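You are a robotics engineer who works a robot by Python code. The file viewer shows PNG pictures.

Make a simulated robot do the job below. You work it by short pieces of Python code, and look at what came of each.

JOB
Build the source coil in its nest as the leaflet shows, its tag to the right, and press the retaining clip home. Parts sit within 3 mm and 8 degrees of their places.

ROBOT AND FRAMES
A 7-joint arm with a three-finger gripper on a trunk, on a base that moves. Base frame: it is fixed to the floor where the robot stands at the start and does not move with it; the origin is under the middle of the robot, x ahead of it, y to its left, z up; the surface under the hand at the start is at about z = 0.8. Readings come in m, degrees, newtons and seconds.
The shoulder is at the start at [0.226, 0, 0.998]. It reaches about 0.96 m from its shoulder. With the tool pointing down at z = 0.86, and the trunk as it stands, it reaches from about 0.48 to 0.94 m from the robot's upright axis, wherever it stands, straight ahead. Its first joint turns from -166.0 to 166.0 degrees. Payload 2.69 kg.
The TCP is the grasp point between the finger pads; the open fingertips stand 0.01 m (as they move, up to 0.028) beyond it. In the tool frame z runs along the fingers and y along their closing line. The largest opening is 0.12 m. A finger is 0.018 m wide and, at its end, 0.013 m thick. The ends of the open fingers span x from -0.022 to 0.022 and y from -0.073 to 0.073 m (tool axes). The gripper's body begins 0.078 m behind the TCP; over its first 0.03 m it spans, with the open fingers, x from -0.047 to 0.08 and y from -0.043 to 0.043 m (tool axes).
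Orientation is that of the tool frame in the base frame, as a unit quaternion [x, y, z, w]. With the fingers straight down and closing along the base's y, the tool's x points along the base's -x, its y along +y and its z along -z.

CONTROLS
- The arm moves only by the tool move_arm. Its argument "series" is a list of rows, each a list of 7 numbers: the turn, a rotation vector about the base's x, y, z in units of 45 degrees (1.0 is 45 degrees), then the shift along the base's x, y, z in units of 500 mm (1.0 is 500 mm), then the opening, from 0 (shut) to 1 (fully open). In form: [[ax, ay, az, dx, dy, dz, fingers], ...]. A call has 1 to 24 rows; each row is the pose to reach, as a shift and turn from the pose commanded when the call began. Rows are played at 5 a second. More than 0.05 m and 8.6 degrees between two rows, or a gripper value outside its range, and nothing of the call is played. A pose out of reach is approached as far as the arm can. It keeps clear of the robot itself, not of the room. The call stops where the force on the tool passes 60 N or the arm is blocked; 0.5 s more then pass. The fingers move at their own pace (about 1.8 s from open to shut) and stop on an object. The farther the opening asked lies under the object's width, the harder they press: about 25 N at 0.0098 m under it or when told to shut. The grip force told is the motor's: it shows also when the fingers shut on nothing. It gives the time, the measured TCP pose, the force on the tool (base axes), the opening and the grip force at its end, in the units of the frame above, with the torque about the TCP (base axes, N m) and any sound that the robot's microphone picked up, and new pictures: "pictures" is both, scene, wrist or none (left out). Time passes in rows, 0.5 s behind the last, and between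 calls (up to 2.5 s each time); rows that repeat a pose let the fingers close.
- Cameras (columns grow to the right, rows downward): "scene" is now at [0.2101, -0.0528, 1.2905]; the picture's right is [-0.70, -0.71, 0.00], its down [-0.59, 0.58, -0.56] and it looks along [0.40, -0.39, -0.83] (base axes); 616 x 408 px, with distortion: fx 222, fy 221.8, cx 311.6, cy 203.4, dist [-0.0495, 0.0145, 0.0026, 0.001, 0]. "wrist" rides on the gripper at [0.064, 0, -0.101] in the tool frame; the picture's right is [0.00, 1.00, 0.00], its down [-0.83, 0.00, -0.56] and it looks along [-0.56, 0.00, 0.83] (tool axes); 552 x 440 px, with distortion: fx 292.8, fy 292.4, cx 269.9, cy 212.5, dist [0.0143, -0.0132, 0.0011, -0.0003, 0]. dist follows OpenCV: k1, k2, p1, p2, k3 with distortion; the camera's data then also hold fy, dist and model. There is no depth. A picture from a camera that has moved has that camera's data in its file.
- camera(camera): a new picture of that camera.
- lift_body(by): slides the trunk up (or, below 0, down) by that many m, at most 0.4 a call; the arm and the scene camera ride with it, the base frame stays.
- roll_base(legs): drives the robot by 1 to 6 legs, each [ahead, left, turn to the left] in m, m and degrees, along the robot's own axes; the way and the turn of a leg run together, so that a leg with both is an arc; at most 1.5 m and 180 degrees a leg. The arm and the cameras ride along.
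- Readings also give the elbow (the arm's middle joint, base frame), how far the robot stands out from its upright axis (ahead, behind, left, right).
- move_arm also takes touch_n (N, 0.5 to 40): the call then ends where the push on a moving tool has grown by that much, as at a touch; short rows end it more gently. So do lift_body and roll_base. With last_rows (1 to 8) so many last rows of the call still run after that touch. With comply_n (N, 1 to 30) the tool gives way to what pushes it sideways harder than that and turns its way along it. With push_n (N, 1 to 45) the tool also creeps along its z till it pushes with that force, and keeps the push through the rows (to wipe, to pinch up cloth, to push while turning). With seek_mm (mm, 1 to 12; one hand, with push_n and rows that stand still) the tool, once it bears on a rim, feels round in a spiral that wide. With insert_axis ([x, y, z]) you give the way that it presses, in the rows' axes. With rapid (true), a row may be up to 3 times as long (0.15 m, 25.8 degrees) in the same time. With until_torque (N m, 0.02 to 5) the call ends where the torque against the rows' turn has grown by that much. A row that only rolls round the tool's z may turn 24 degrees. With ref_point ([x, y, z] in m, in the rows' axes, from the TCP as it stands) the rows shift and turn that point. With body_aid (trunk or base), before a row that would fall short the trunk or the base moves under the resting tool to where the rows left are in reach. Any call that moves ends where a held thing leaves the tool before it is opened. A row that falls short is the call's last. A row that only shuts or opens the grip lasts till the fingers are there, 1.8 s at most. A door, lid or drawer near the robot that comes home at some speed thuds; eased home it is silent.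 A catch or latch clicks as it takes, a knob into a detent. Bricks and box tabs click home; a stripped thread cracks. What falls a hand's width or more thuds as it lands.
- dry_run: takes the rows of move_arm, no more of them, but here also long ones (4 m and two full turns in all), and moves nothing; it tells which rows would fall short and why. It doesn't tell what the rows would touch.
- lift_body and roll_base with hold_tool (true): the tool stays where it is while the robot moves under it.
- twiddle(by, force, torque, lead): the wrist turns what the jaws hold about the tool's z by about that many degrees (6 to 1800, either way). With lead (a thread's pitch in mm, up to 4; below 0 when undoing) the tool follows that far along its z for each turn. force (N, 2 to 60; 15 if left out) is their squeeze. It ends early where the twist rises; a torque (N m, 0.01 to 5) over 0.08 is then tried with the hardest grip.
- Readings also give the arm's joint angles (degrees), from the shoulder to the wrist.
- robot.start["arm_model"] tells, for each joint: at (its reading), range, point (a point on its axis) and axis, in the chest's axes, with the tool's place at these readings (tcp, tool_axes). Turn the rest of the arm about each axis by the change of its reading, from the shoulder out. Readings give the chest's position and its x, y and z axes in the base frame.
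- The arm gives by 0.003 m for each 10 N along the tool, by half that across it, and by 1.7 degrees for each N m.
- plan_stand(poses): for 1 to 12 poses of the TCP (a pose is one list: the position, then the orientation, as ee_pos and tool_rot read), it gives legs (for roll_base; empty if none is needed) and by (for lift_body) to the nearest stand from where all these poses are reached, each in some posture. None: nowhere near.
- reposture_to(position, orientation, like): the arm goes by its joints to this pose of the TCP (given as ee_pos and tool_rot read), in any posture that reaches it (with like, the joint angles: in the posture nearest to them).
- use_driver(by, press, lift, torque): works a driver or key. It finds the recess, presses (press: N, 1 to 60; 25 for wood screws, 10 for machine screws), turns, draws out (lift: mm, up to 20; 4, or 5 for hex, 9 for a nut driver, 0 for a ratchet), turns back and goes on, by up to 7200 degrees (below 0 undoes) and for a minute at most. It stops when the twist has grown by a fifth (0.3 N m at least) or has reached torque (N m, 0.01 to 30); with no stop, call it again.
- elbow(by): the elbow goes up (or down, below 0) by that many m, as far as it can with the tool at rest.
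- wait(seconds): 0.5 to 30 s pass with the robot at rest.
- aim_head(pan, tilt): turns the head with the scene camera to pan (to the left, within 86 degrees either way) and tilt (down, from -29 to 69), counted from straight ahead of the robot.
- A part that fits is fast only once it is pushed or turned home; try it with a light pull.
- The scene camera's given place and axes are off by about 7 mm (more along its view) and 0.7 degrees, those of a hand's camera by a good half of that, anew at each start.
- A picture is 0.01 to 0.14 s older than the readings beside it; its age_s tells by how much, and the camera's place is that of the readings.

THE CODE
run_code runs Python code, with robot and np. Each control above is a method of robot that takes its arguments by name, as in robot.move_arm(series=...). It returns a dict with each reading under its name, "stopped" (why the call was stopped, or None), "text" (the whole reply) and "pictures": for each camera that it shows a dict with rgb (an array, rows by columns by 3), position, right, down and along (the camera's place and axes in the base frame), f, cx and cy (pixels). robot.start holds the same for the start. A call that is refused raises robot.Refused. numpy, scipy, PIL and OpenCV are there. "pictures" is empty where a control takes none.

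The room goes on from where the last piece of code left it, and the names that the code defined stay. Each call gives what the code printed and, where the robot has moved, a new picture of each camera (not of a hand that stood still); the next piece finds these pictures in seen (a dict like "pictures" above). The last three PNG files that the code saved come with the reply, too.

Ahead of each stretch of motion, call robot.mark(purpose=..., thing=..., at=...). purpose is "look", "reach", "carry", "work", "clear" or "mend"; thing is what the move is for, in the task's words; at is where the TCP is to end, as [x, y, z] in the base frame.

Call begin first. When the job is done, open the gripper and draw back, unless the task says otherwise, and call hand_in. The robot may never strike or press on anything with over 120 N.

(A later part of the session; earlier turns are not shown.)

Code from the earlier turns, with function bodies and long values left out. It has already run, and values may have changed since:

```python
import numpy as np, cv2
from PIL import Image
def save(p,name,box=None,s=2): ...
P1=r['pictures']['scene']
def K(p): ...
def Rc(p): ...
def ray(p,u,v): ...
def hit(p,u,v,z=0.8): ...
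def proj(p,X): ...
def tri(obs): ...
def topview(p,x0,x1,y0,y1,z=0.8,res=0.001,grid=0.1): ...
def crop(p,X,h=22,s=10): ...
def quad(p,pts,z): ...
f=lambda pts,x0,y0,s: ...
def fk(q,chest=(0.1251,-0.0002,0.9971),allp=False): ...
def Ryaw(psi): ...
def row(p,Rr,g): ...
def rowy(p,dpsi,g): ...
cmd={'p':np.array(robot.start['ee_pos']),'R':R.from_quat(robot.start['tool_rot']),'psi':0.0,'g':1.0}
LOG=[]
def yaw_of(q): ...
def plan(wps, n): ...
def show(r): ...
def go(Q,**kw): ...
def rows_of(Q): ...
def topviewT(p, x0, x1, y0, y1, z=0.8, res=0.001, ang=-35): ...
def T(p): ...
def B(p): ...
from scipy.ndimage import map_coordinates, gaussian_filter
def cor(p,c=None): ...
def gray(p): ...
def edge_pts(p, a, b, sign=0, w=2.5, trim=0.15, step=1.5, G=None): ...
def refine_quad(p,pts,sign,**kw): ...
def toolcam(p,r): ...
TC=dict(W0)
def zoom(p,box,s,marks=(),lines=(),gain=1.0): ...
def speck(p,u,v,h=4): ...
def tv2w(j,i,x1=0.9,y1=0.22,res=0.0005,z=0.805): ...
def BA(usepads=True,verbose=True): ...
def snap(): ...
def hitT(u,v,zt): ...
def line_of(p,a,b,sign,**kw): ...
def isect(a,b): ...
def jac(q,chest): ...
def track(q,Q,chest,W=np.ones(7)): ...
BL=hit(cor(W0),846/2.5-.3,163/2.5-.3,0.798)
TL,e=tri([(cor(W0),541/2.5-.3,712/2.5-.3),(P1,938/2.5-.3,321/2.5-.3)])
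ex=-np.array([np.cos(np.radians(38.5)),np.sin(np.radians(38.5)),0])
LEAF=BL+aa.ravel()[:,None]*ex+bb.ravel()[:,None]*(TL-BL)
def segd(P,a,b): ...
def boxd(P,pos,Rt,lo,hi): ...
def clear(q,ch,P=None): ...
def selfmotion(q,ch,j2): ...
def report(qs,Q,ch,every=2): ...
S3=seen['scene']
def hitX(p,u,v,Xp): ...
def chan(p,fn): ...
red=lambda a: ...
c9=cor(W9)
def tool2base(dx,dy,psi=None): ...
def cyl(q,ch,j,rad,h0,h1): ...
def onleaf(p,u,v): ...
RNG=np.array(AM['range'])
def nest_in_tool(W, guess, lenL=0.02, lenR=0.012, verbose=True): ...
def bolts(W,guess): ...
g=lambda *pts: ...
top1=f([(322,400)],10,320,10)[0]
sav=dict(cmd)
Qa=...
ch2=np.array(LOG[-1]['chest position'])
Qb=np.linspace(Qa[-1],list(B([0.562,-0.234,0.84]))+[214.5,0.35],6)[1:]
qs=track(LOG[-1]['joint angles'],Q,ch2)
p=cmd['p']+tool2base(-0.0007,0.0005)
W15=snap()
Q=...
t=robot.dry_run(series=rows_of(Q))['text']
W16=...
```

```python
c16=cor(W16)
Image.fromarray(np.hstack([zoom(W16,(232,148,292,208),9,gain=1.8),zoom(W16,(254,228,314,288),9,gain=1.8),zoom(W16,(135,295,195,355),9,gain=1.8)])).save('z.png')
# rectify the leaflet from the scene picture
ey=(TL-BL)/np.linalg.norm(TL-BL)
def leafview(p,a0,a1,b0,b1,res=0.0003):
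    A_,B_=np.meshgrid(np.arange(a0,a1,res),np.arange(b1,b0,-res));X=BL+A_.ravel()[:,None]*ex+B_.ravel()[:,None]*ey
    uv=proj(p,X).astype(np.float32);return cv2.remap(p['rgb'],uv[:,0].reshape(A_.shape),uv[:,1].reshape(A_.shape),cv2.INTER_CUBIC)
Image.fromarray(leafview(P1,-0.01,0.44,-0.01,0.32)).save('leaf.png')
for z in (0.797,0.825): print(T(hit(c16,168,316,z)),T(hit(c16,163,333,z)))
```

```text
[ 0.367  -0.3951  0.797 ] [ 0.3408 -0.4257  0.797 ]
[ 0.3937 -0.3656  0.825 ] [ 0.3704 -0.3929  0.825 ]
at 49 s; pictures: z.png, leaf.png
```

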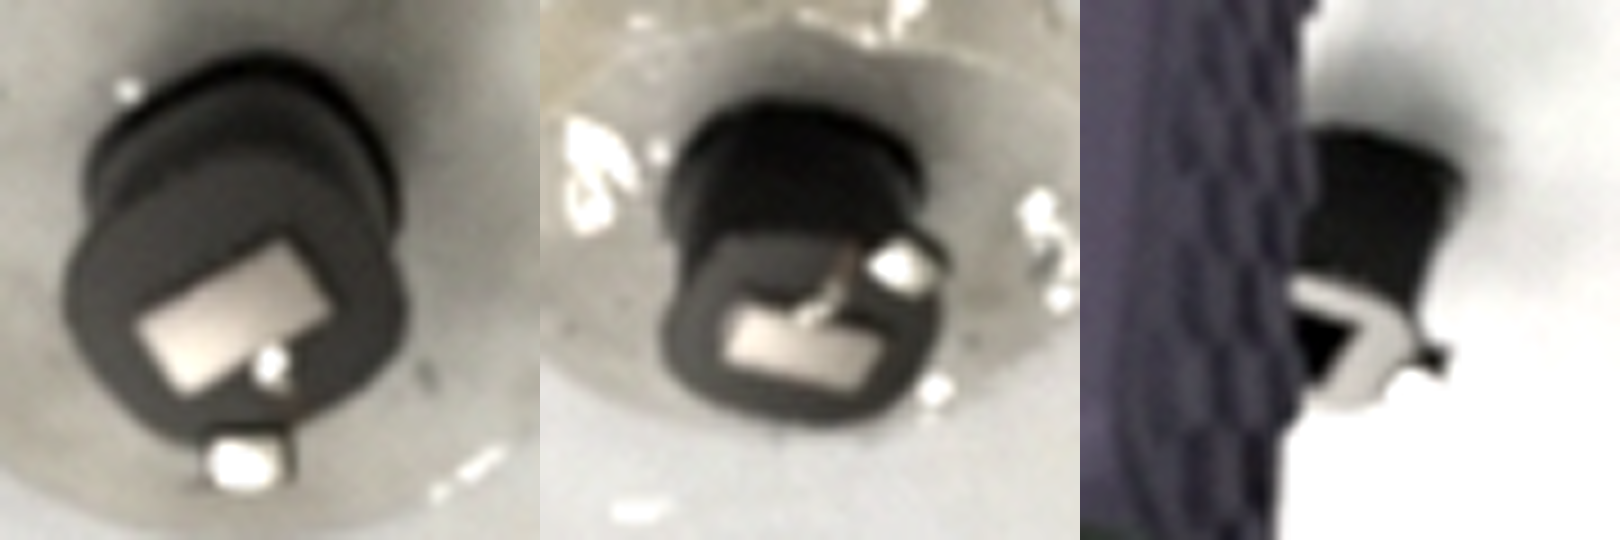

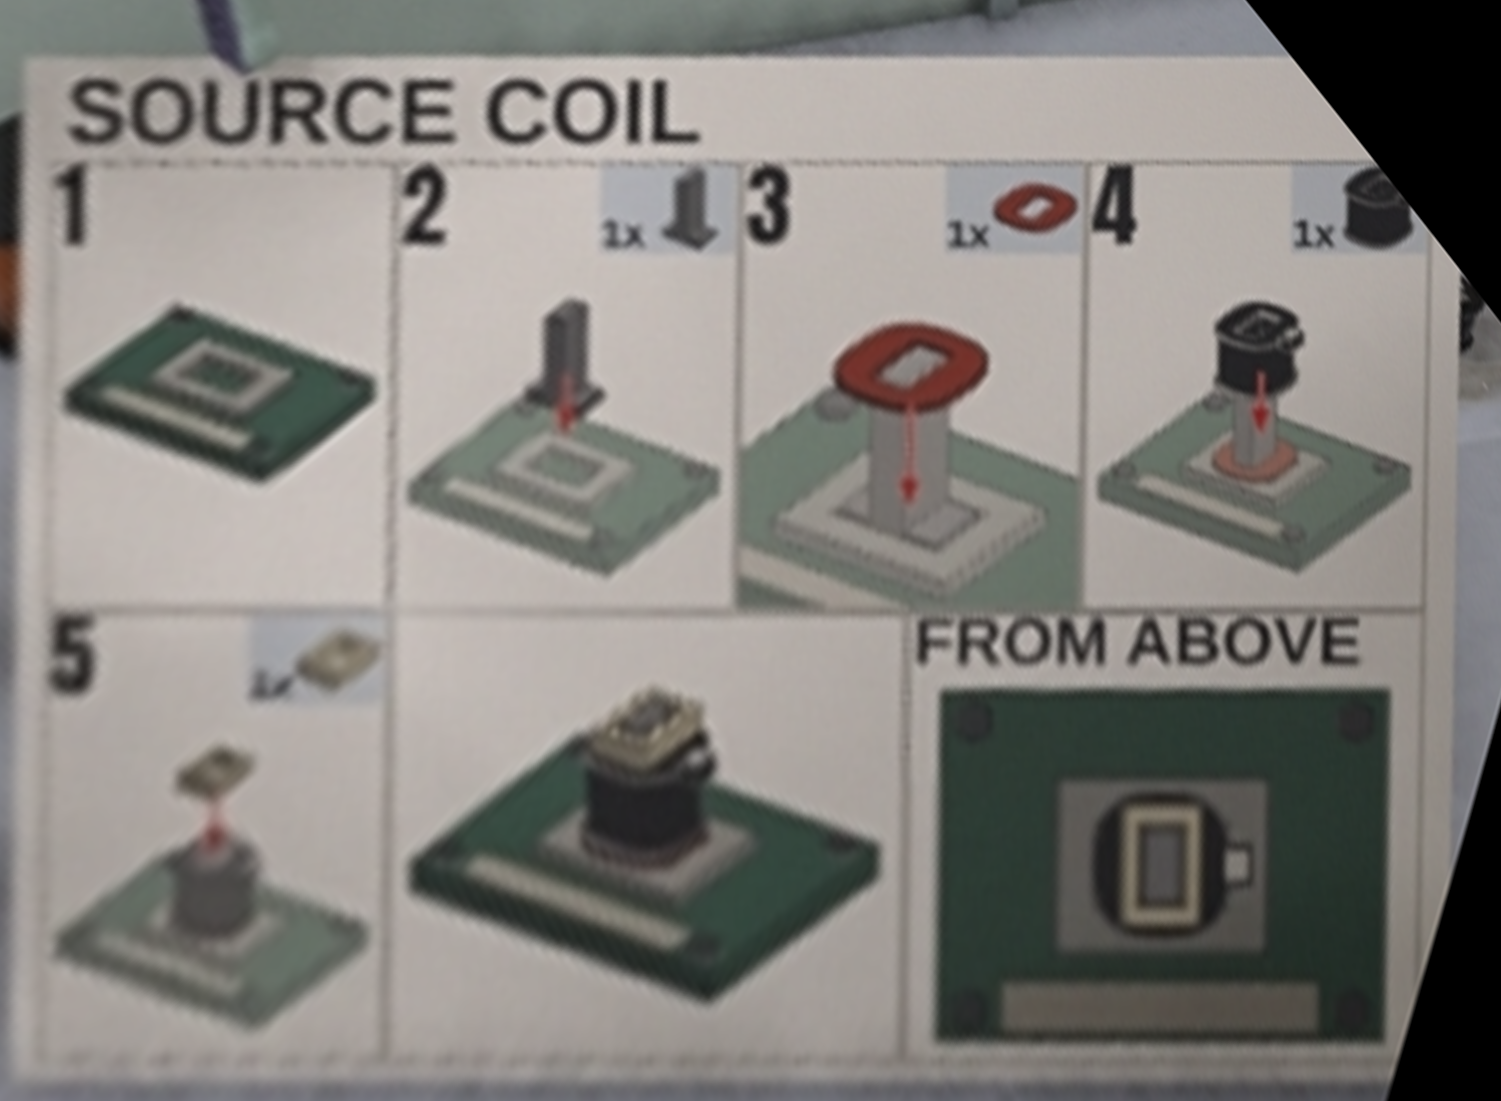

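```python
g=lambda *pts: f([(a-1080,b) for a,b in pts],135,295,9)
for z in (0.822,0.827):
    P_=[hit(c16,*q,z) for q in g((1295,305),(1362,322),(1322,385),(1410,385),(1445,365),(1295,278))]
    print(z,[np.round(a[:2],4) for a in P_]);print([np.degrees(np.arctan2(*(P_[j]-P_[i])[1::-1])) for i,j in ((0,1),(1,2))],np.linalg.norm(P_[2]-P_[1]))
im=topview(c16,0.03,0.13,-0.59,-0.49,0.825,0.00015,0.02);Image.fromarray(np.clip(im*1.6,0,255).astype(np.uint8)).save('z.png')
```

```text
0.822 [array([ 0.0789, -0.5267]), array([ 0.0807, -0.536 ]), array([ 0.0636, -0.5375]), array([ 0.0709, -0.5479]), array([ 0.0782, -0.55  ]), array([ 0.0847, -0.5242])]
[np.float64(-79.41382411317778), np.float64(-175.19963578268977)] 0.017112440025818347
0.827 [array([ 0.0865, -0.5251]), array([ 0.0882, -0.5343]), array([ 0.0715, -0.5357]), array([ 0.0786, -0.5459]), array([ 0.0857, -0.548 ]), array([ 0.0921, -0.5227])]
[np.float64(-79.41382411317765), np.float64(-175.19963578268957)] 0.016742924170136
at 49 s; pictures: z.png
```

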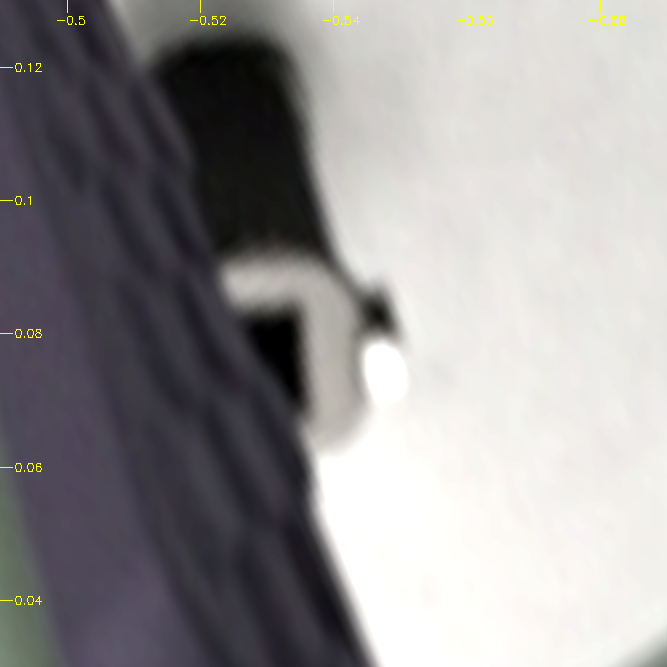

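View /workdir/runs/start0/z.png

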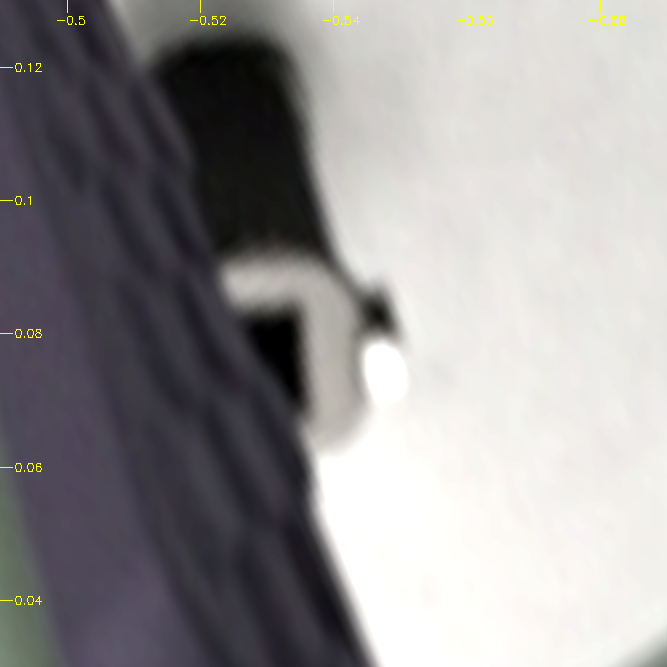

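```python
qn=np.array(LOG[-1]['joint angles']);ch2=np.array(LOG[-1]['chest position'])
hov=np.array([0.0715,-0.532,0.885,94])
Ql=np.linspace(np.r_[cmd['p'],cmd['psi']],hov,15)[1:]
ql=track(qn,Ql,ch2);report(ql,Ql,ch2,2)
qh=selfmotion(ql[-1],ch2,117)
path=np.linspace(qn,qh,9);PP=[np.r_[fk(q,ch2)[0],0] for q in path]
print('joint path');report(path,PP,ch2,1);print([round(float(np.degrees(np.arccos(min(1,-fk(q,ch2)[1][2,2])))),1) for q in path])
Qd=np.linspace(hov,hov-[0,0,0.05,0],4);report(track(selfmotion(qh,ch2,112),Qd,ch2),Qd,ch2,1)
print(robot.dry_run(series=rows_of(np.c_[np.vstack([Ql,Qd[1:]]),np.full(17,0.4)]))['text'])
print(robot.plan_stand(poses=[[0.0715,-0.532,0.835]+Ryaw(94).as_quat().tolist()])['text'])
```

```text
[ 0.574 -0.205  0.945] 205 [  25  111   86   96   69   91 -148] elz 1.160 up 38 el 22 fore 52 wr 118 body 95 fing 103
[ 0.542 -0.234  0.936] 188 [  29  109   86   98   71   91 -137] elz 1.151 up 26 el 12 fore 42 wr 112 body 95 fing 106
[ 0.509 -0.263  0.927] 171 [  34  107   86   98   72   92 -125] elz 1.141 up 15 el 2 fore 32 wr 116 body 107 fing 121
[ 0.477 -0.292  0.918] 154 [  40  106   86   98   74   92 -113] elz 1.131 up 4 el -6 fore 24 wr 130 body 130 fing 143
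[ 0.445 -0.322  0.908] 137 [  45  104   86   97   76   92 -100] elz 1.121 up -5 el -14 fore 16 wr 152 body 158 fing 166
[ 0.412 -0.351  0.899] 119 [ 51 102  87  94  77  92 -86] elz 1.111 up -14 el -23 fore 7 wr 180 body 181 fing 194
[ 0.38 -0.38  0.89] 102 [ 58 101  87  91  79  93 -72] elz 1.102 up -22 el -33 fore -3 wr 213 body 206 fing 228
[ 0.364 -0.395  0.885] 94 [ 61 100  87  90  80  93 -65] elz 1.097 up -25 el -39 fore -9 wr 230 body 221 fing 246
joint path
[ 0.589 -0.191  0.95 ] 0 [  23  112   87   95   68   91 -154] elz 1.165 up 45 el 28 fore 57 wr 125 body 100 fing 106
[ 0.567 -0.223  0.941] 0 [  28  112   89   94   67   89 -142] elz 1.168 up 44 el 29 fore 59 wr 123 body 104 fing 112
[ 0.543 -0.254  0.932] 0 [  33  113   91   94   67   88 -130] elz 1.171 up 44 el 32 fore 61 wr 126 body 114 fing 125
[ 0.517 -0.283  0.923] 0 [  38  114   94   93   66   86 -118] elz 1.173 up 44 el 34 fore 63 wr 135 body 131 fing 143
[ 0.489 -0.31   0.915] 0 [  43  114   96   92   65   84 -107] elz 1.176 up 46 el 37 fore 63 wr 148 body 150 fing 162
[ 0.46  -0.334  0.907] 0 [ 48 115  98  92  64  82 -95] elz 1.179 up 49 el 39 fore 59 wr 165 body 171 fing 180
[ 0.429 -0.356  0.899] 0 [ 53 116 100  91  64  80 -83] elz 1.181 up 52 el 42 fore 58 wr 185 body 187 fing 200
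[ 0.397 -0.377  0.892] 0 [ 58 116 103  90  63  79 -71] elz 1.184 up 56 el 45 fore 60 wr 207 body 202 fing 222
[ 0.364 -0.395  0.885] 0 [ 63 117 105  90  62  77 -59] elz 1.187 up 62 el 49 fore 66 wr 230 body 221 fing 246
[0.2, 0.5, 0.7, 0.8, 0.8, 0.7, 0.6, 0.3, 0.0]
[ 0.364 -0.395  0.885] 94 [ 61 112  99  90  68  81 -62] elz 1.161 up 36 el 22 fore 44 wr 230 body 221 fing 246
[ 0.364 -0.395  0.868] 94 [ 62 111 101  90  69  80 -62] elz 1.154 up 29 el 14 fore 35 wr 227 body 221 fing 248
[ 0.364 -0.395  0.852] 94 [ 62 110 102  91  70  79 -62] elz 1.146 up 22 el 7 fore 26 wr 225 body 221 fing 250
[ 0.364 -0.395  0.835] 94 [ 62 109 103  91  71  77 -63] elz 1.138 up 14 el -1 fore 17 wr 224 body 221 fing 252
every row is in reach
legs: []
by: 0.0
at 49 s; pictures: scene, wrist
```

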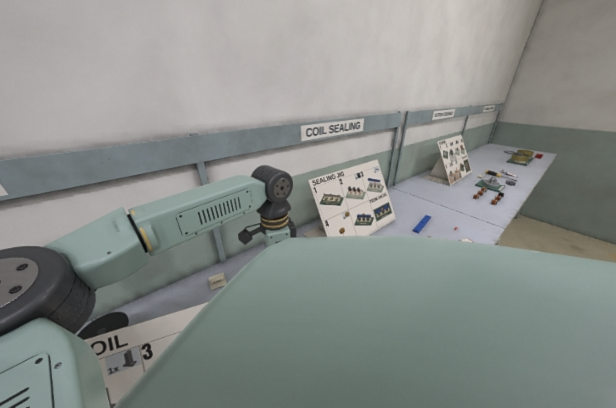

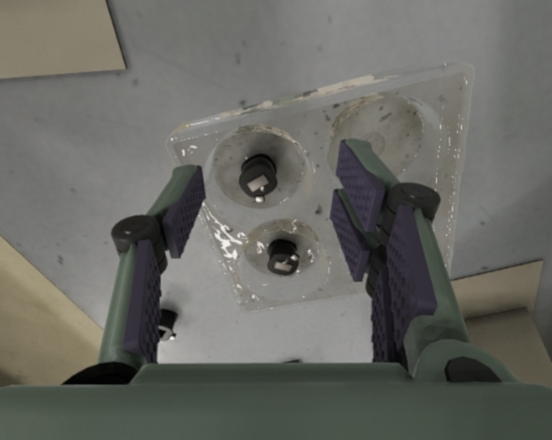

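```python
hov=np.array([0.0715,-0.532,0.870,94])
qh=selfmotion(track(qh,[hov],ch2)[-1],ch2,120);print(qh)
path=np.linspace(qn,qh,9);PP=[np.r_[fk(q,ch2)[0],0] for q in path];report(path,PP,ch2,2)
robot.mark(purpose="reach", thing="coil", at=[0.0715,-0.532,0.835])
r=robot.reposture_to(position=hov[:3].tolist(),orientation=Ryaw(hov[3]).as_quat().tolist(),like=[float(a) for a in qh]);LOG.append(r);show(r)
cmd.update(p=hov[:3].copy(),psi=hov[3],R=Ryaw(hov[3]))
print(clear(r['joint angles'],np.array(r['chest position'])))
W17=snap();print({k:v for k,v in W17.items() if k in('position','right','down','along')})
Image.fromarray(zoom(W17,(210,100,330,220),8,gain=1.6)).save('z.png')
```

```text
[ 64.3443 119.9937 111.0393  90.2026  58.3169  71.77   -57.6382]
[ 0.589 -0.191  0.95 ] 0 [  23  112   87   95   68   91 -154] elz 1.165 up 45 el 28 fore 57 wr 125 body 100 fing 106
[ 0.54  -0.256  0.927] 0 [  33  114   93   94   66   86 -130] elz 1.174 up 47 el 35 fore 64 wr 124 body 115 fing 127
[ 0.485 -0.311  0.905] 0 [  44  116   99   93   63   82 -106] elz 1.183 up 53 el 44 fore 62 wr 146 body 152 fing 166
[ 0.426 -0.357  0.886] 0 [ 54 118 105  91  61  77 -82] elz 1.192 up 62 el 53 fore 60 wr 183 body 188 fing 203
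[ 0.364 -0.395  0.87 ] 0 [ 64 120 111  90  58  72 -58] elz 1.200 up 76 el 64 fore 75 wr 227 body 221 fing 248
t 51.6 pos [0.071, -0.5314, 0.8695] yaw 93.65 zaxis [ 0. -0. -1.] F [-1.0, -0.6, 0.8] M [0.02, 0.03, 0.01] w 0.0647 gf 0.1 stopped None
  q [61.4, 108.5, 98.1, 89.9, 71.2, 82.4, -62.4] elbow [0.3593, -0.3177, 1.1417] chest [0.1266, -0.0003, 1.0326] base [0.0011, -0.0018, 0.1]
{'up': np.float64(0.017787384073208706), 'el': np.float64(0.003012436512741315), 'fore': np.float64(0.026387379323716584), 'wr': np.float64(0.22795458119878775), 'body': np.float64(0.22119355258345724), 'fing': np.float64(0.2482675650211845)}
{'position': array([ 0.0749, -0.5964,  0.9703]), 'right': array([-0.9975, -0.0709,  0.0034]), 'down': array([-0.0569,  0.8281,  0.5576]), 'along': array([-0.0423,  0.556 , -0.8302])}
at 52 s; pictures: scene, wrist, z.png
```

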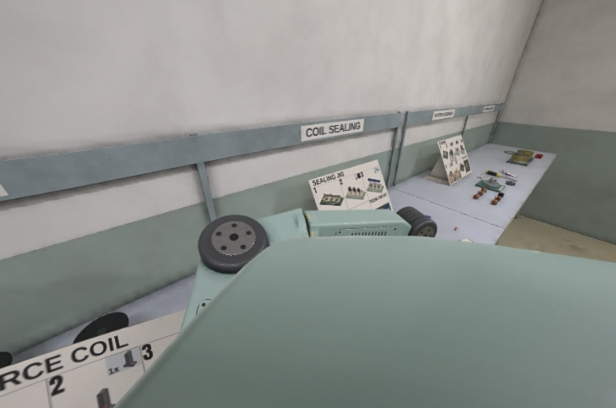

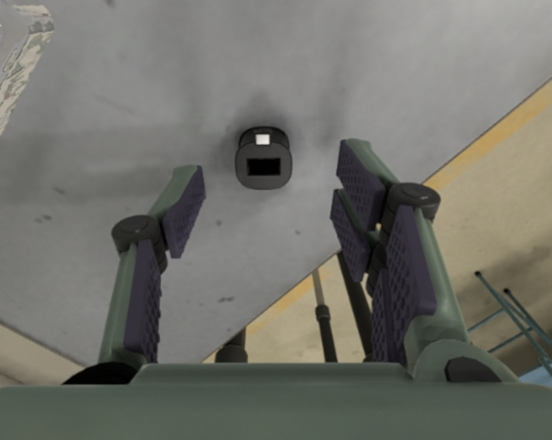

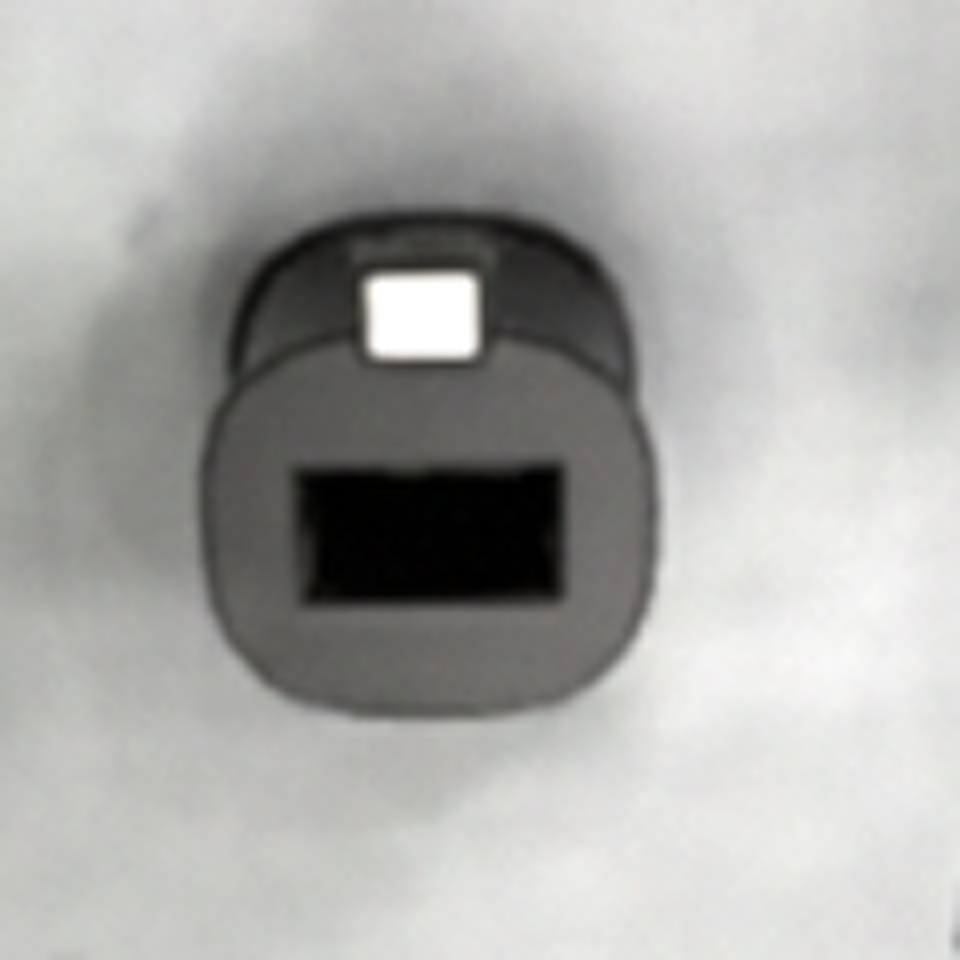

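```python
S17=seen['scene']
def match(pa,pb,box):
    Ga,Gb=gray(pa).astype(np.float32),gray(pb).astype(np.float32);t=Ga[box[1]:box[3],box[0]:box[2]]
    s=cv2.resize(Gb[box[1]-6:box[3]+6,box[0]-6:box[2]+6],None,fx=4,fy=4,interpolation=cv2.INTER_CUBIC);t=cv2.resize(t,None,fx=4,fy=4,interpolation=cv2.INTER_CUBIC)
    m=cv2.matchTemplate(s,t,cv2.TM_CCOEFF_NORMED);j,i=np.unravel_index(m.argmax(),m.shape);return i/4-6,j/4-6,m.max()
print(match(S3,S17,(60,345,128,370)),S3['position'],S17['position'])
robot.mark(purpose="reach", thing="coil", at=[0.0715,-0.532,0.835])
r=robot.elbow(by=0.05);LOG.append(r);show(r)
print(clear(r['joint angles'],np.array(r['chest position'])))
W18=snap();print({k:v for k,v in W18.items() if k in('position','right','down','along')})
```

```text
(np.float64(0.75), np.float64(1.0), np.float32(0.99379003)) [ 0.1817 -0.095   1.3659] [ 0.1816 -0.095   1.3682]
t 52.6 pos [0.0716, -0.5312, 0.8698] yaw 93.97 zaxis [-0.0015  0.0014 -1.    ] F [-1.5, 0.0, 0.5] M [0.0, -0.01, -0.02] w 0.0647 gf 0.1 stopped None
  q [63.9, 118.2, 109.3, 89.9, 60.2, 73.1, -58.4] elbow [0.3366, -0.3038, 1.192] chest [0.1266, -0.0004, 1.0331] base [0.0011, -0.0018, 0.1]
{'up': np.float64(0.06826285058907897), 'el': np.float64(0.05535330068585513), 'fore': np.float64(0.06843755229708638), 'wr': np.float64(0.22738271694001944), 'body': np.float64(0.22095691610652857), 'fing': np.float64(0.2480667269659287)}
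{'position': array([ 0.076 , -0.5953,  0.971 ]), 'right': array([-0.9972, -0.0755,  0.0009]), 'down': array([-0.0621,  0.828 ,  0.5572]), 'along': array([-0.0429,  0.5556, -0.8303])}
at 53 s; pictures: scene, wrist
```

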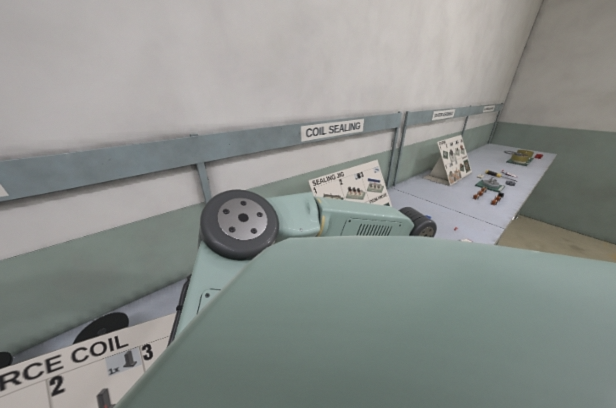

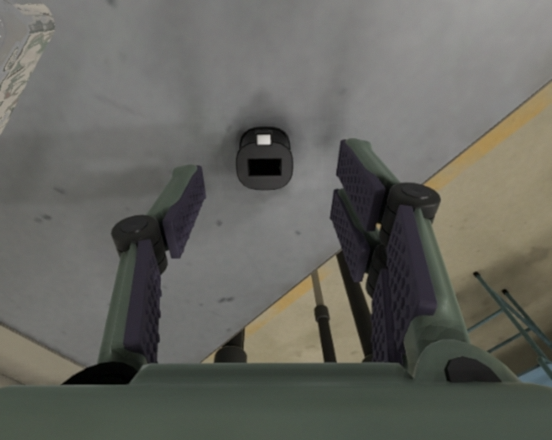

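```python
h18=refine_quad(W18,np.array(f([(296,467),(565,466),(563,603),(303,603)],210,100,8))+[1,0],-1,w=2.5,step=0.7,trim=0.2);print(h18)
G=gray(W18)
def edge1(a,b,sign):
    a=np.array(a,float);b=np.array(b,float);s=np.linspace(0,1,201);P_=a+s[:,None]*(b-a)
    pr=map_coordinates(G,[P_[:,1],P_[:,0]],order=3);gr=np.gradient(pr)*sign;return P_[gr.argmax()]
near_b=edge1((264,120),(264,130),-1);far_t=edge1((265,183),(265,195),1);lt=edge1((230,163),(241,163),-1);rt=edge1((287,163),(298,163),1)
print(near_b,far_t,lt,rt)
for zt in (0.046,0.048,0.050):
    print(zt);Qh=quad(cor(TC),h18,zt);print('  far',hitT(*far_t,zt),'l/r',hitT(*lt,zt),hitT(*rt,zt),'bottom near',hitT(*near_b,0.073))
```

```text
[[247.1967 158.415 ]
 [281.1422 158.1679]
 [281.3494 175.1037]
 [248.0169 175.1515]]
[264.  126.2] [265.   189.84] [235.28 163.  ] [292.72 163.  ]
0.046
 centre [-0.0008 -0.0024  0.046 ]
  side 18.6 mm  ang 89.5
  side 10.2 mm  ang 178.0
  side 18.9 mm  ang -90.1
  side 10.1 mm  ang -0.3
  far [-0.0154 -0.0022  0.046 ] l/r [ 0.0015 -0.0185  0.046 ] [0.0015 0.0132 0.046 ] bottom near [ 0.0136 -0.0029  0.073 ]
0.048
 centre [-0.0017 -0.0025  0.048 ]
  side 18.8 mm  ang 89.5
  side 10.4 mm  ang 178.0
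  side 19.1 mm  ang -90.1
  side 10.3 mm  ang -0.3
  far [-0.0165 -0.0023  0.048 ] l/r [ 0.0006 -0.0187  0.048 ] [0.0006 0.0134 0.048 ] bottom near [ 0.0136 -0.0029  0.073 ]
0.05
 centre [-0.0026 -0.0025  0.05  ]
  side 19.0 mm  ang 89.5
  side 10.5 mm  ang 178.0
  side 19.4 mm  ang -90.1
  side 10.4 mm  ang -0.3
  far [-0.0176 -0.0023  0.05  ] l/r [-0.0003 -0.019   0.05  ] [-0.0003  0.0135  0.05  ] bottom near [ 0.0136 -0.0029  0.073 ]
at 53 s; pictures: none, as the robot has not moved
```

```python
p=cmd['p']+tool2base(-0.0013,-0.0025);p[2]=0.835;print(p)
robot.mark(purpose="reach", thing="coil", at=p.tolist())
r=go(plan([(p[0],p[1],0.853,94.6,0.42),(p[0],p[1],p[2],94.6,0.35)],5))
print(clear(r['joint angles'],np.array(r['chest position'])))
W19=snap();print({k:v for k,v in W19.items() if k in('position','right','down','along')})
Image.fromarray(zoom(W19,(200,110,340,250),7,gain=1.6)).save('z.png')
```

```text
[ 0.0739 -0.5305  0.835 ]
t 54.3 pos [0.0736, -0.5307, 0.8343] yaw 94.62 zaxis [ 0.0015 -0.0014 -1.    ] F [0.1, 0.2, 0.9] M [-0.03, 0.0, -0.03] w 0.042 gf 0.0 stopped None
  q [62.0, 110.3, 104.9, 91.5, 69.4, 75.4, -62.8] elbow [0.3563, -0.3184, 1.1478] chest [0.1262, -0.0005, 1.031] base [0.0011, -0.0018, 0.1]
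   ["joints allow a turn about the tool's z of: [230.0, -110.0]"]
{'up': np.float64(0.02322784919843994), 'el': np.float64(0.008253139783234581), 'fore': np.float64(0.02369100441298838), 'wr': np.float64(0.22069931852262026), 'body': np.float64(0.2179034296444531), 'fing': np.float64(0.249073291442779)}
{'position': array([ 0.0802, -0.5942,  0.9359]), 'right': array([-0.9962, -0.0863,  0.0013]), 'down': array([-0.0711,  0.829 ,  0.5547]), 'along': array([-0.049 ,  0.5525, -0.8321])}
at 54 s; pictures: scene, wrist, z.png
```

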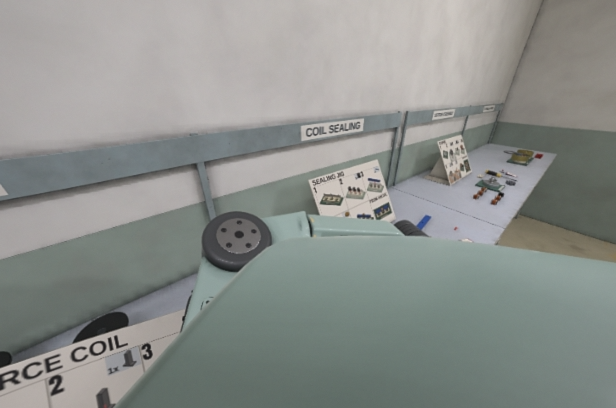

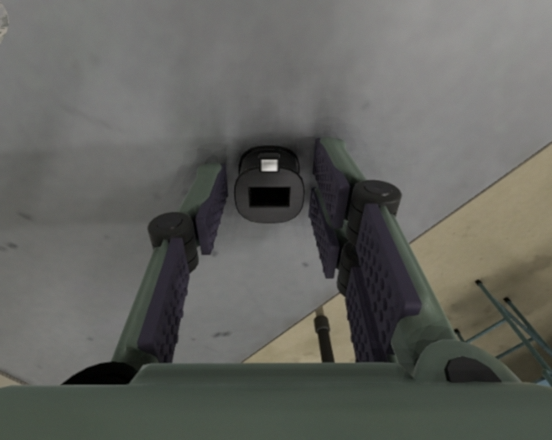

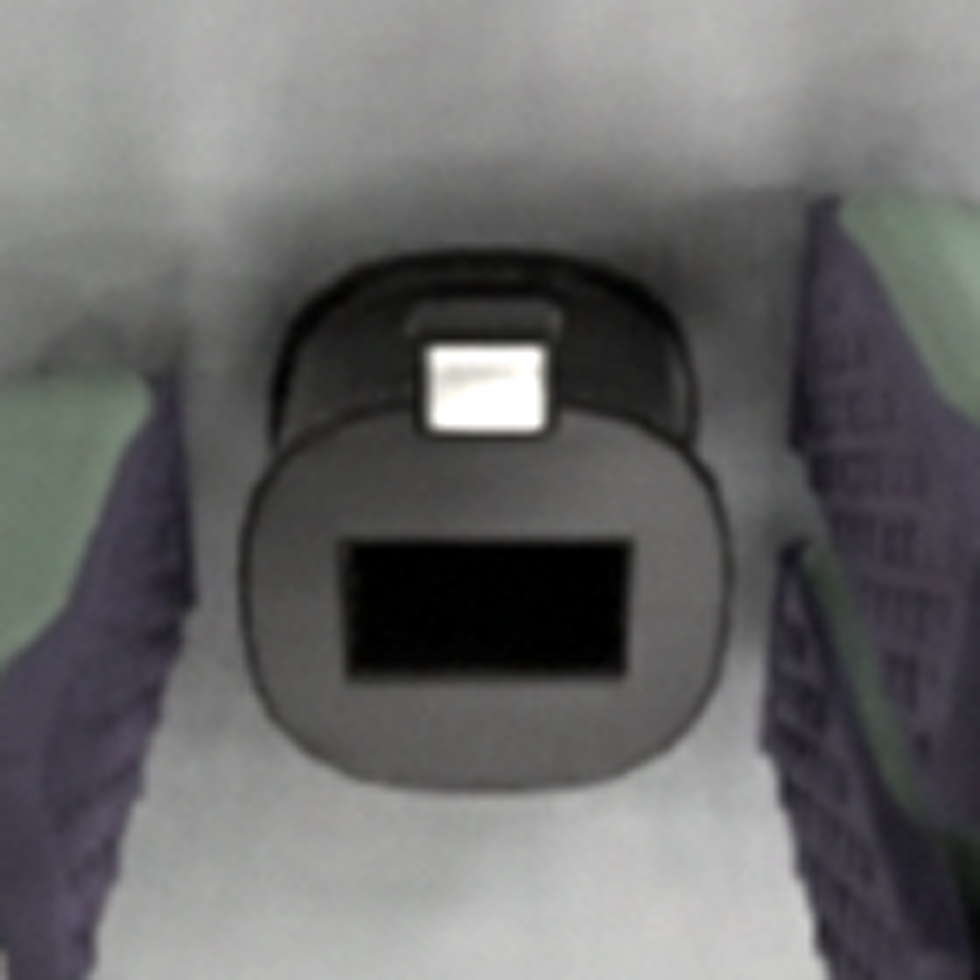

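```python
robot.mark(purpose="reach", thing="coil", at=cmd['p'].tolist())
r=go([list(cmd['p'])+[94.6,0.17]]*2)
W20=snap();print({k:v for k,v in W20.items() if k in('position','right','down','along')})
Image.fromarray(zoom(W20,(200,110,340,250),7,gain=1.6)).save('z.png')
def coil_in_tool(W,zt=0.0125):
    h=refine_quad(W,f([(340,540),(635,540),(630,682),(347,682)],200,110,7),-1,w=3,step=0.7,trim=0.2)
    Qh=quad(cor(TC),h,zt);G=gray(W)
    def e1(a,b,sign):
        a=np.array(a,float);b=np.array(b,float);s=np.linspace(0,1,201);P_=a+s[:,None]*(b-a)
        pr=map_coordinates(G,[P_[:,1],P_[:,0]],order=3);gr=np.gradient(pr)*sign;return P_[gr.argmax()]
    nb=e1((269,139),(269,149),-1);ft=e1((269,217),(269,229),1)
    print(nb,ft,'bottom near',hitT(*nb,zt+0.026),'far top',hitT(*ft,zt));return h
h19=coil_in_tool(W19);h20=coil_in_tool(W20)
ch2=np.array(r['chest position'])
Q=plan([(0.080,-0.532,0.875,94.6,0.17),list(B([0.44,-0.355,0.955]))+[94,0.17],list(B([0.61,-0.19,0.978]))+[92,0.17],list(B([0.715,0.02,0.98]))+[88,0.17],list(B([0.735,0.26,0.98]))+[82,0.17]],24)
print(np.abs(np.diff(Q[:,3])).max(),np.linalg.norm(np.diff(Q[:,:3],axis=0),axis=1).max())
qs=track(r['joint angles'],Q,ch2);report(qs,Q,ch2,1)
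```

```text
t 55.2 pos [0.0735, -0.5307, 0.8344] yaw 94.62 zaxis [ 0.0015 -0.0014 -1.    ] F [-0.1, -0.1, 0.3] M [-0.02, 0.0, 0.0] w 0.0312 gf 24.2 stopped None
  q [62.0, 110.3, 104.9, 91.5, 69.4, 75.4, -62.8] elbow [0.3563, -0.3184, 1.1478] chest [0.1262, -0.0004, 1.0311] base [0.0011, -0.0018, 0.1]
   ['mean force: [0.25, -0.06, 0.04]', "joints allow a turn about the tool's z of: [230.0, -110.0]"]
{'position': array([ 0.0802, -0.5941,  0.936 ]), 'right': array([-0.9963, -0.0861,  0.0017]), 'down': array([-0.0708,  0.829 ,  0.5547]), 'along': array([-0.0492,  0.5525, -0.8321])}
 centre [-0.0006  0.      0.0125]
  side 19.1 mm  ang 90.4
  side 10.3 mm  ang 179.5
  side 18.7 mm  ang -92.2
  side 11.1 mm  ang -2.3
[269.   145.05] [269. 223.] bottom near [0.0146 0.0001 0.0385] far top [-0.0153  0.0001  0.0125]
 centre [-0.0004  0.0003  0.0125]
  side 18.9 mm  ang 89.6
  side 10.5 mm  ang -178.7
  side 18.9 mm  ang -90.6
  side 10.6 mm  ang 0.9
[269.   144.75] [269.  222.7] bottom near [0.0148 0.0001 0.0385] far top [-0.0151  0.0001  0.0125]
0.8798996096662535 0.046607167899242345
[ 0.367 -0.392  0.856] 94 [ 62 112 103  91  68  77 -62] elz 1.158 up 33 el 19 fore 36 wr 221 body 217 fing 245
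[ 0.372 -0.389  0.879] 94 [ 60 112 100  90  68  81 -62] elz 1.160 up 34 el 20 fore 41 wr 221 body 214 fing 241
[ 0.384 -0.384  0.904] 94 [ 58 112  96  89  68  84 -60] elz 1.161 up 35 el 22 fore 47 wr 219 body 206 fing 232
[ 0.405 -0.375  0.931] 94 [ 56 112  93  88  68  88 -57] elz 1.163 up 36 el 24 fore 54 wr 214 body 191 fing 218
[ 0.431 -0.361  0.951] 94 [ 53 112  90  87  68  91 -54] elz 1.165 up 36 el 26 fore 56 wr 207 body 172 fing 201
[ 0.456 -0.343  0.959] 93 [ 49 112  89  88  68  92 -51] elz 1.167 up 38 el 28 fore 58 wr 194 body 153 fing 184
[ 0.484 -0.32   0.965] 93 [ 44 112  87  88  68  93 -48] elz 1.169 up 39 el 30 fore 60 wr 178 body 133 fing 166
[ 0.515 -0.291  0.97 ] 93 [ 39 112  86  89  68  94 -43] elz 1.169 up 40 el 30 fore 60 wr 164 body 118 fing 153
[ 0.547 -0.259  0.974] 92 [ 34 112  85  90  68  94 -39] elz 1.168 up 41 el 29 fore 59 wr 154 body 112 fing 147
[ 0.579 -0.225  0.977] 92 [ 29 112  84  90  68  95 -33] elz 1.166 up 42 el 27 fore 57 wr 151 body 105 fing 140
[ 0.609 -0.191  0.978] 92 [ 24 111  84  89  69  96 -28] elz 1.163 up 42 el 25 fore 55 wr 156 body 98 fing 132
[ 0.635 -0.156  0.979] 91 [ 20 110  83  89  70  97 -23] elz 1.160 up 42 el 24 fore 54 wr 165 body 105 fing 135
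[ 0.659 -0.117  0.979] 90 [ 15 110  83  89  70  97 -17] elz 1.157 up 44 el 24 fore 53 wr 175 body 116 fing 145
[ 0.68  -0.076  0.98 ] 89 [ 11 109  82  88  71  98 -12] elz 1.153 up 47 el 27 fore 53 wr 181 body 124 fing 153
[ 0.697 -0.034  0.98 ] 89 [  6 108  82  88  72  99  -6] elz 1.150 up 52 el 32 fore 53 wr 185 body 128 fing 157
[0.711 0.006 0.98 ] 88 [  2 108  81  87  72  99  -1] elz 1.146 up 59 el 39 fore 53 wr 187 body 130 fing 158
[0.721 0.044 0.98 ] 87 [ -1 107  81  86  73 100   5] elz 1.143 up 67 el 47 fore 54 wr 186 body 130 fing 158
[0.729 0.081 0.98 ] 86 [ -5 107  80  86  74 100  10] elz 1.140 up 77 el 57 fore 54 wr 184 body 127 fing 154
[0.734 0.118 0.98 ] 85 [ -8 106  80  85  74 101  15] elz 1.138 up 88 el 68 fore 55 wr 179 body 121 fing 149
[0.737 0.152 0.98 ] 84 [-11 106  80  84  75 101  20] elz 1.135 up 100 el 80 fore 57 wr 174 body 115 fing 141
[0.738 0.184 0.98 ] 84 [-14 105  80  83  76 102  24] elz 1.133 up 112 el 92 fore 58 wr 168 body 106 fing 133
[0.738 0.213 0.98 ] 83 [-17 105  79  82  76 102  28] elz 1.131 up 124 el 104 fore 60 wr 161 body 98 fing 124
[0.737 0.239 0.98 ] 82 [-19 105  79  82  77 103  32] elz 1.129 up 133 el 113 fore 62 wr 155 body 90 fing 115
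[0.735 0.26  0.98 ] 82 [-20 105  79  81  77 103  35] elz 1.128 up 142 el 122 fore 65 wr 149 body 83 fing 107
at 55 s; pictures: scene, wrist, z.png
```

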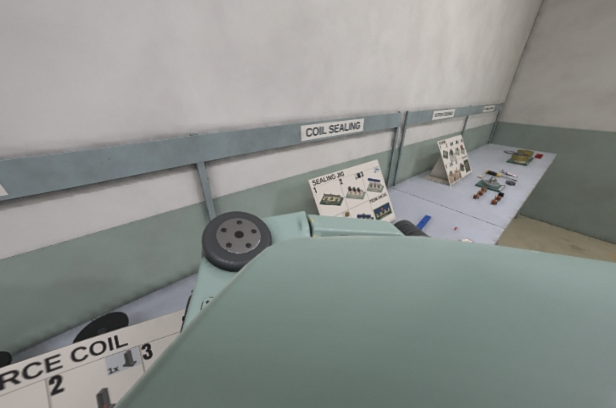

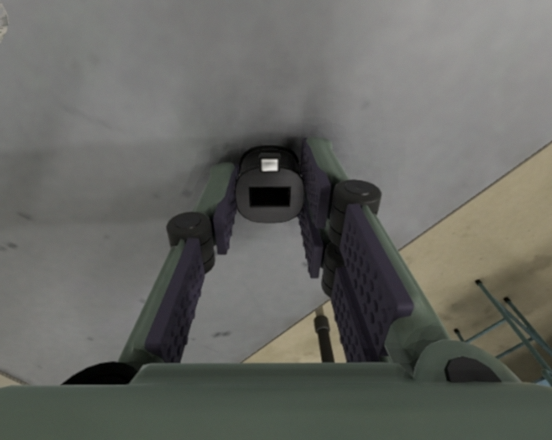

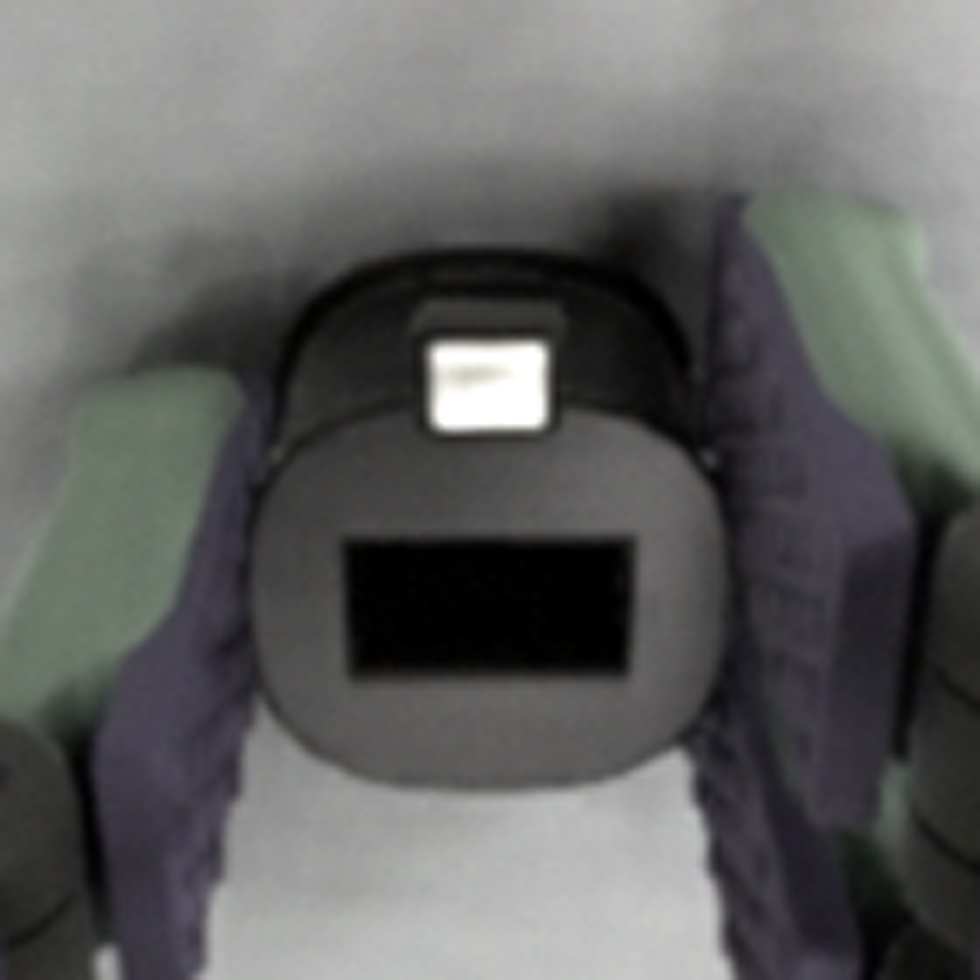

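```python
def clear(q,ch,P=None):
    P=LEAF if P is None else P
    pos,Rt,pts=fk(q,ch,True)
    return dict(up=segd(P,pts[1],pts[3])-0.06,el=segd(P,pts[3],pts[3]+1e-6)-0.08,fore=segd(P,pts[3],pts[5])-0.05,wr=segd(P,pts[5],pts[5]+1e-6)-0.075,
      body=boxd(P,pos,Rt,(-0.06,-0.052,-0.2),(0.05,0.052,-0.075)),cam=boxd(P,pos,Rt,(0,-0.018,-0.15),(0.095,0.018,-0.088)),fing=boxd(P,pos,Rt,(-0.025,-0.045,-0.08),(0.025,0.045,0.04)))
RNG[1,1]=111
wps=[(0.078,-0.532,0.875,94.6,0.17),list(B([0.43,-0.36,0.95]))+[93,0.17],list(B([0.60,-0.20,0.99]))+[89,0.17],list(B([0.705,0.02,1.02]))+[83,0.17],list(B([0.725,0.30,1.02]))+[73,0.17],
     list(B([0.665,0.445,0.995]))+[65,0.17],list(B([0.545,0.465,0.95]))+[58,0.17],list(B([0.475,0.428,0.905]))+[55.2,0.17],[0.6243,0.0748,0.895,54.9,0.17]]
Q=plan(wps,42)
print(np.abs(np.diff(Q[:,3])).max(),np.linalg.norm(np.diff(Q[:,:3],axis=0),axis=1).max())
Qe=np.vstack([Q,Q[-1]-[0,0,0.02,0,0],Q[-1]-[0,0,0.046,0,0]])
qs=track(LOG[-1]['joint angles'],Qe,ch2);report(qs,Qe,ch2,2)
```

```text
1.7814313222177276 0.04040605410179815
[ 0.366 -0.392  0.852] 94 [ 61 110 102  91  70  78 -63] elz 1.149 up 24 el 10 fore 28 wr 222 body 218 cam 281 fing 250
[ 0.373 -0.389  0.889] 94 [ 60 110  97  90  70  84 -62] elz 1.152 up 26 el 13 fore 37 wr 223 body 213 cam 276 fing 243
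[ 0.402 -0.376  0.929] 93 [ 56 110  91  88  70  90 -58] elz 1.155 up 28 el 16 fore 46 wr 216 body 193 cam 257 fing 224
[ 0.44  -0.353  0.954] 92 [ 51 111  88  88  69  93 -52] elz 1.159 up 31 el 20 fore 50 wr 200 body 163 cam 231 fing 196
[ 0.482 -0.318  0.968] 91 [ 44 111  86  89  69  95 -47] elz 1.162 up 33 el 23 fore 53 wr 178 body 132 cam 200 fing 167
[ 0.531 -0.272  0.978] 90 [ 36 111  84  90  69  96 -39] elz 1.163 up 35 el 24 fore 54 wr 160 body 114 cam 175 fing 149
[ 0.581 -0.221  0.986] 89 [ 29 110  82  89  70  98 -31] elz 1.161 up 37 el 22 fore 52 wr 157 body 101 cam 163 fing 136
[ 0.626 -0.167  0.997] 88 [ 22 110  80  88  70 100 -21] elz 1.160 up 40 el 22 fore 52 wr 173 body 99 cam 169 fing 131
[ 0.662 -0.1    1.009] 86 [ 14 110  78  87  71 102 -12] elz 1.159 up 47 el 27 fore 57 wr 192 body 116 cam 185 fing 145
[ 0.69  -0.028  1.018] 84 [  6 109  77  86  71 104  -1] elz 1.156 up 58 el 38 fore 64 wr 204 body 125 cam 193 fing 151
[0.712 0.045 1.02 ] 82 [ -1 108  75  85  73 105   9] elz 1.150 up 71 el 51 fore 67 wr 205 body 126 cam 193 fing 150
[0.728 0.122 1.02 ] 79 [ -8 107  75  83  75 107  21] elz 1.143 up 90 el 70 fore 71 wr 200 body 120 cam 186 fing 143
[0.735 0.202 1.02 ] 77 [-14 106  74  80  77 108  33] elz 1.137 up 115 el 95 fore 75 wr 190 body 106 cam 171 fing 127
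[0.73  0.276 1.02 ] 74 [-20 105  74  77  79 109  45] elz 1.132 up 143 el 123 fore 86 wr 174 body 91 cam 146 fing 102
[0.711 0.344 1.017] 70 [-27 104  73  76  80 110  55] elz 1.126 up 173 el 154 fore 106 wr 163 body 93 cam 129 fing 94
[0.685 0.411 1.005] 67 [-33 102  73  76  82 109  66] elz 1.116 up 199 el 186 fore 132 wr 161 body 84 cam 113 fing 101
[0.653 0.456 0.99 ] 63 [-40 100  73  78  83 109  74] elz 1.105 up 210 el 214 fore 155 wr 164 body 102 cam 93 fing 128
[0.594 0.471 0.97 ] 60 [-50  97  71  90  83 109  77] elz 1.086 up 210 el 258 fore 168 wr 150 body 113 cam 74 fing 129
[0.543 0.464 0.949] 57 [-58  94  71 101  82 108  77] elz 1.067 up 210 el 291 fore 159 wr 134 body 107 cam 65 fing 113
[0.505 0.446 0.927] 56 [-64  91  71 110  82 108  76] elz 1.050 up 210 el 311 fore 143 wr 118 body 86 cam 49 fing 93
[0.476 0.429 0.906] 55 [-68  89  72 118  83 107  74] elz 1.033 up 210 el 324 fore 134 wr 109 body 66 cam 46 fing 73
[0.468 0.419 0.875] 54 [-70  86  75 122  85 105  73] elz 1.015 up 210 el 322 fore 118 wr 93 body 51 cam 34 fing 59
[0.468 0.419 0.849] 54 [-71  84  78 122  89 103  74] elz 1.001 up 210 el 317 fore 107 wr 82 body 48 cam 21 fing 55
at 55 s; pictures: none, as the robot has not moved
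```

```python
robot.mark(purpose="carry", thing="coil", at=[0.6243,0.0748,0.851])
t=robot.dry_run(series=rows_of(Q[:22]))['text'];print(t)
if 'every' in t:
    r=go(Q[:22]);c=clear(r['joint angles'],np.array(r['chest position']));print(c)
    qs=track(r['joint angles'],Q[22:],ch2);m=min(min(clear(q,ch2).values()) for q in qs);print(m)
    if r['stopped'] is None and m>0.03 and r['grip_width']>0.028:
        r=go(Q[22:]);print(clear(r['joint angles'],np.array(r['chest position'])))
        W21=snap();print({k:v for k,v in W21.items() if k in('position','right','down','along')})
        Image.fromarray(zoom(W21,(190,70,350,230),7,gain=1.3)).save('z.png')
```

```text
every row is in reach
t 60.1 pos [0.6385, -0.3451, 1.0198] yaw 80.83 zaxis [-0.0013  0.0015 -1.    ] F [0.7, -0.2, -0.8] M [0.02, -0.03, -0.01] w 0.0312 gf 24.0 stopped None
  q [-5.1, 109.8, 78.0, 84.0, 71.0, 103.3, 15.8] elbow [0.5618, -0.0044, 1.1615] chest [0.1258, 0.0001, 1.0308] base [0.0011, -0.0018, 0.1]
   ["joints allow a turn about the tool's z of: [160.0, -190.0]"]
{'up': np.float64(0.09324770643533573), 'el': np.float64(0.07324770643533572), 'fore': np.float64(0.07948530840975306), 'wr': np.float64(0.2023466685655071), 'body': np.float64(0.12363662625919526), 'cam': np.float64(0.19035807609637379), 'fing': np.float64(0.14764025921624863)}
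0.04433905894772706
t 64.4 pos [0.6236, 0.0739, 0.8955] yaw 55.03 zaxis [ 0.0035  0.0018 -1.    ] F [0.0, -0.2, 0.7] M [-0.02, -0.01, 0.02] w 0.0312 gf 24.6 stopped None
  q [-72.2, 99.0, 79.1, 120.9, 76.8, 94.5, 74.9] elbow [0.3656, 0.3247, 1.0953] chest [0.1255, 0.0002, 1.0299] base [0.0011, -0.0018, 0.1]
   ["joints allow a turn about the tool's z of: [100.0, -160.0]"]
{'up': np.float64(0.2097868554751629), 'el': np.float64(0.36832961158044664), 'fore': np.float64(0.12626666045084084), 'wr': np.float64(0.10126666045084086), 'body': np.float64(0.05373004530400095), 'cam': np.float64(0.04409167712342641), 'fing': np.float64(0.061588714800368836)}
{'position': array([0.588 , 0.0219, 0.9965]), 'right': array([-0.8226,  0.5688, -0.004 ]), 'down': array([0.4709, 0.685 , 0.5559]), 'along': array([ 0.3189,  0.4554, -0.8312])}
at 64 s; pictures: scene, wrist, z.png
```

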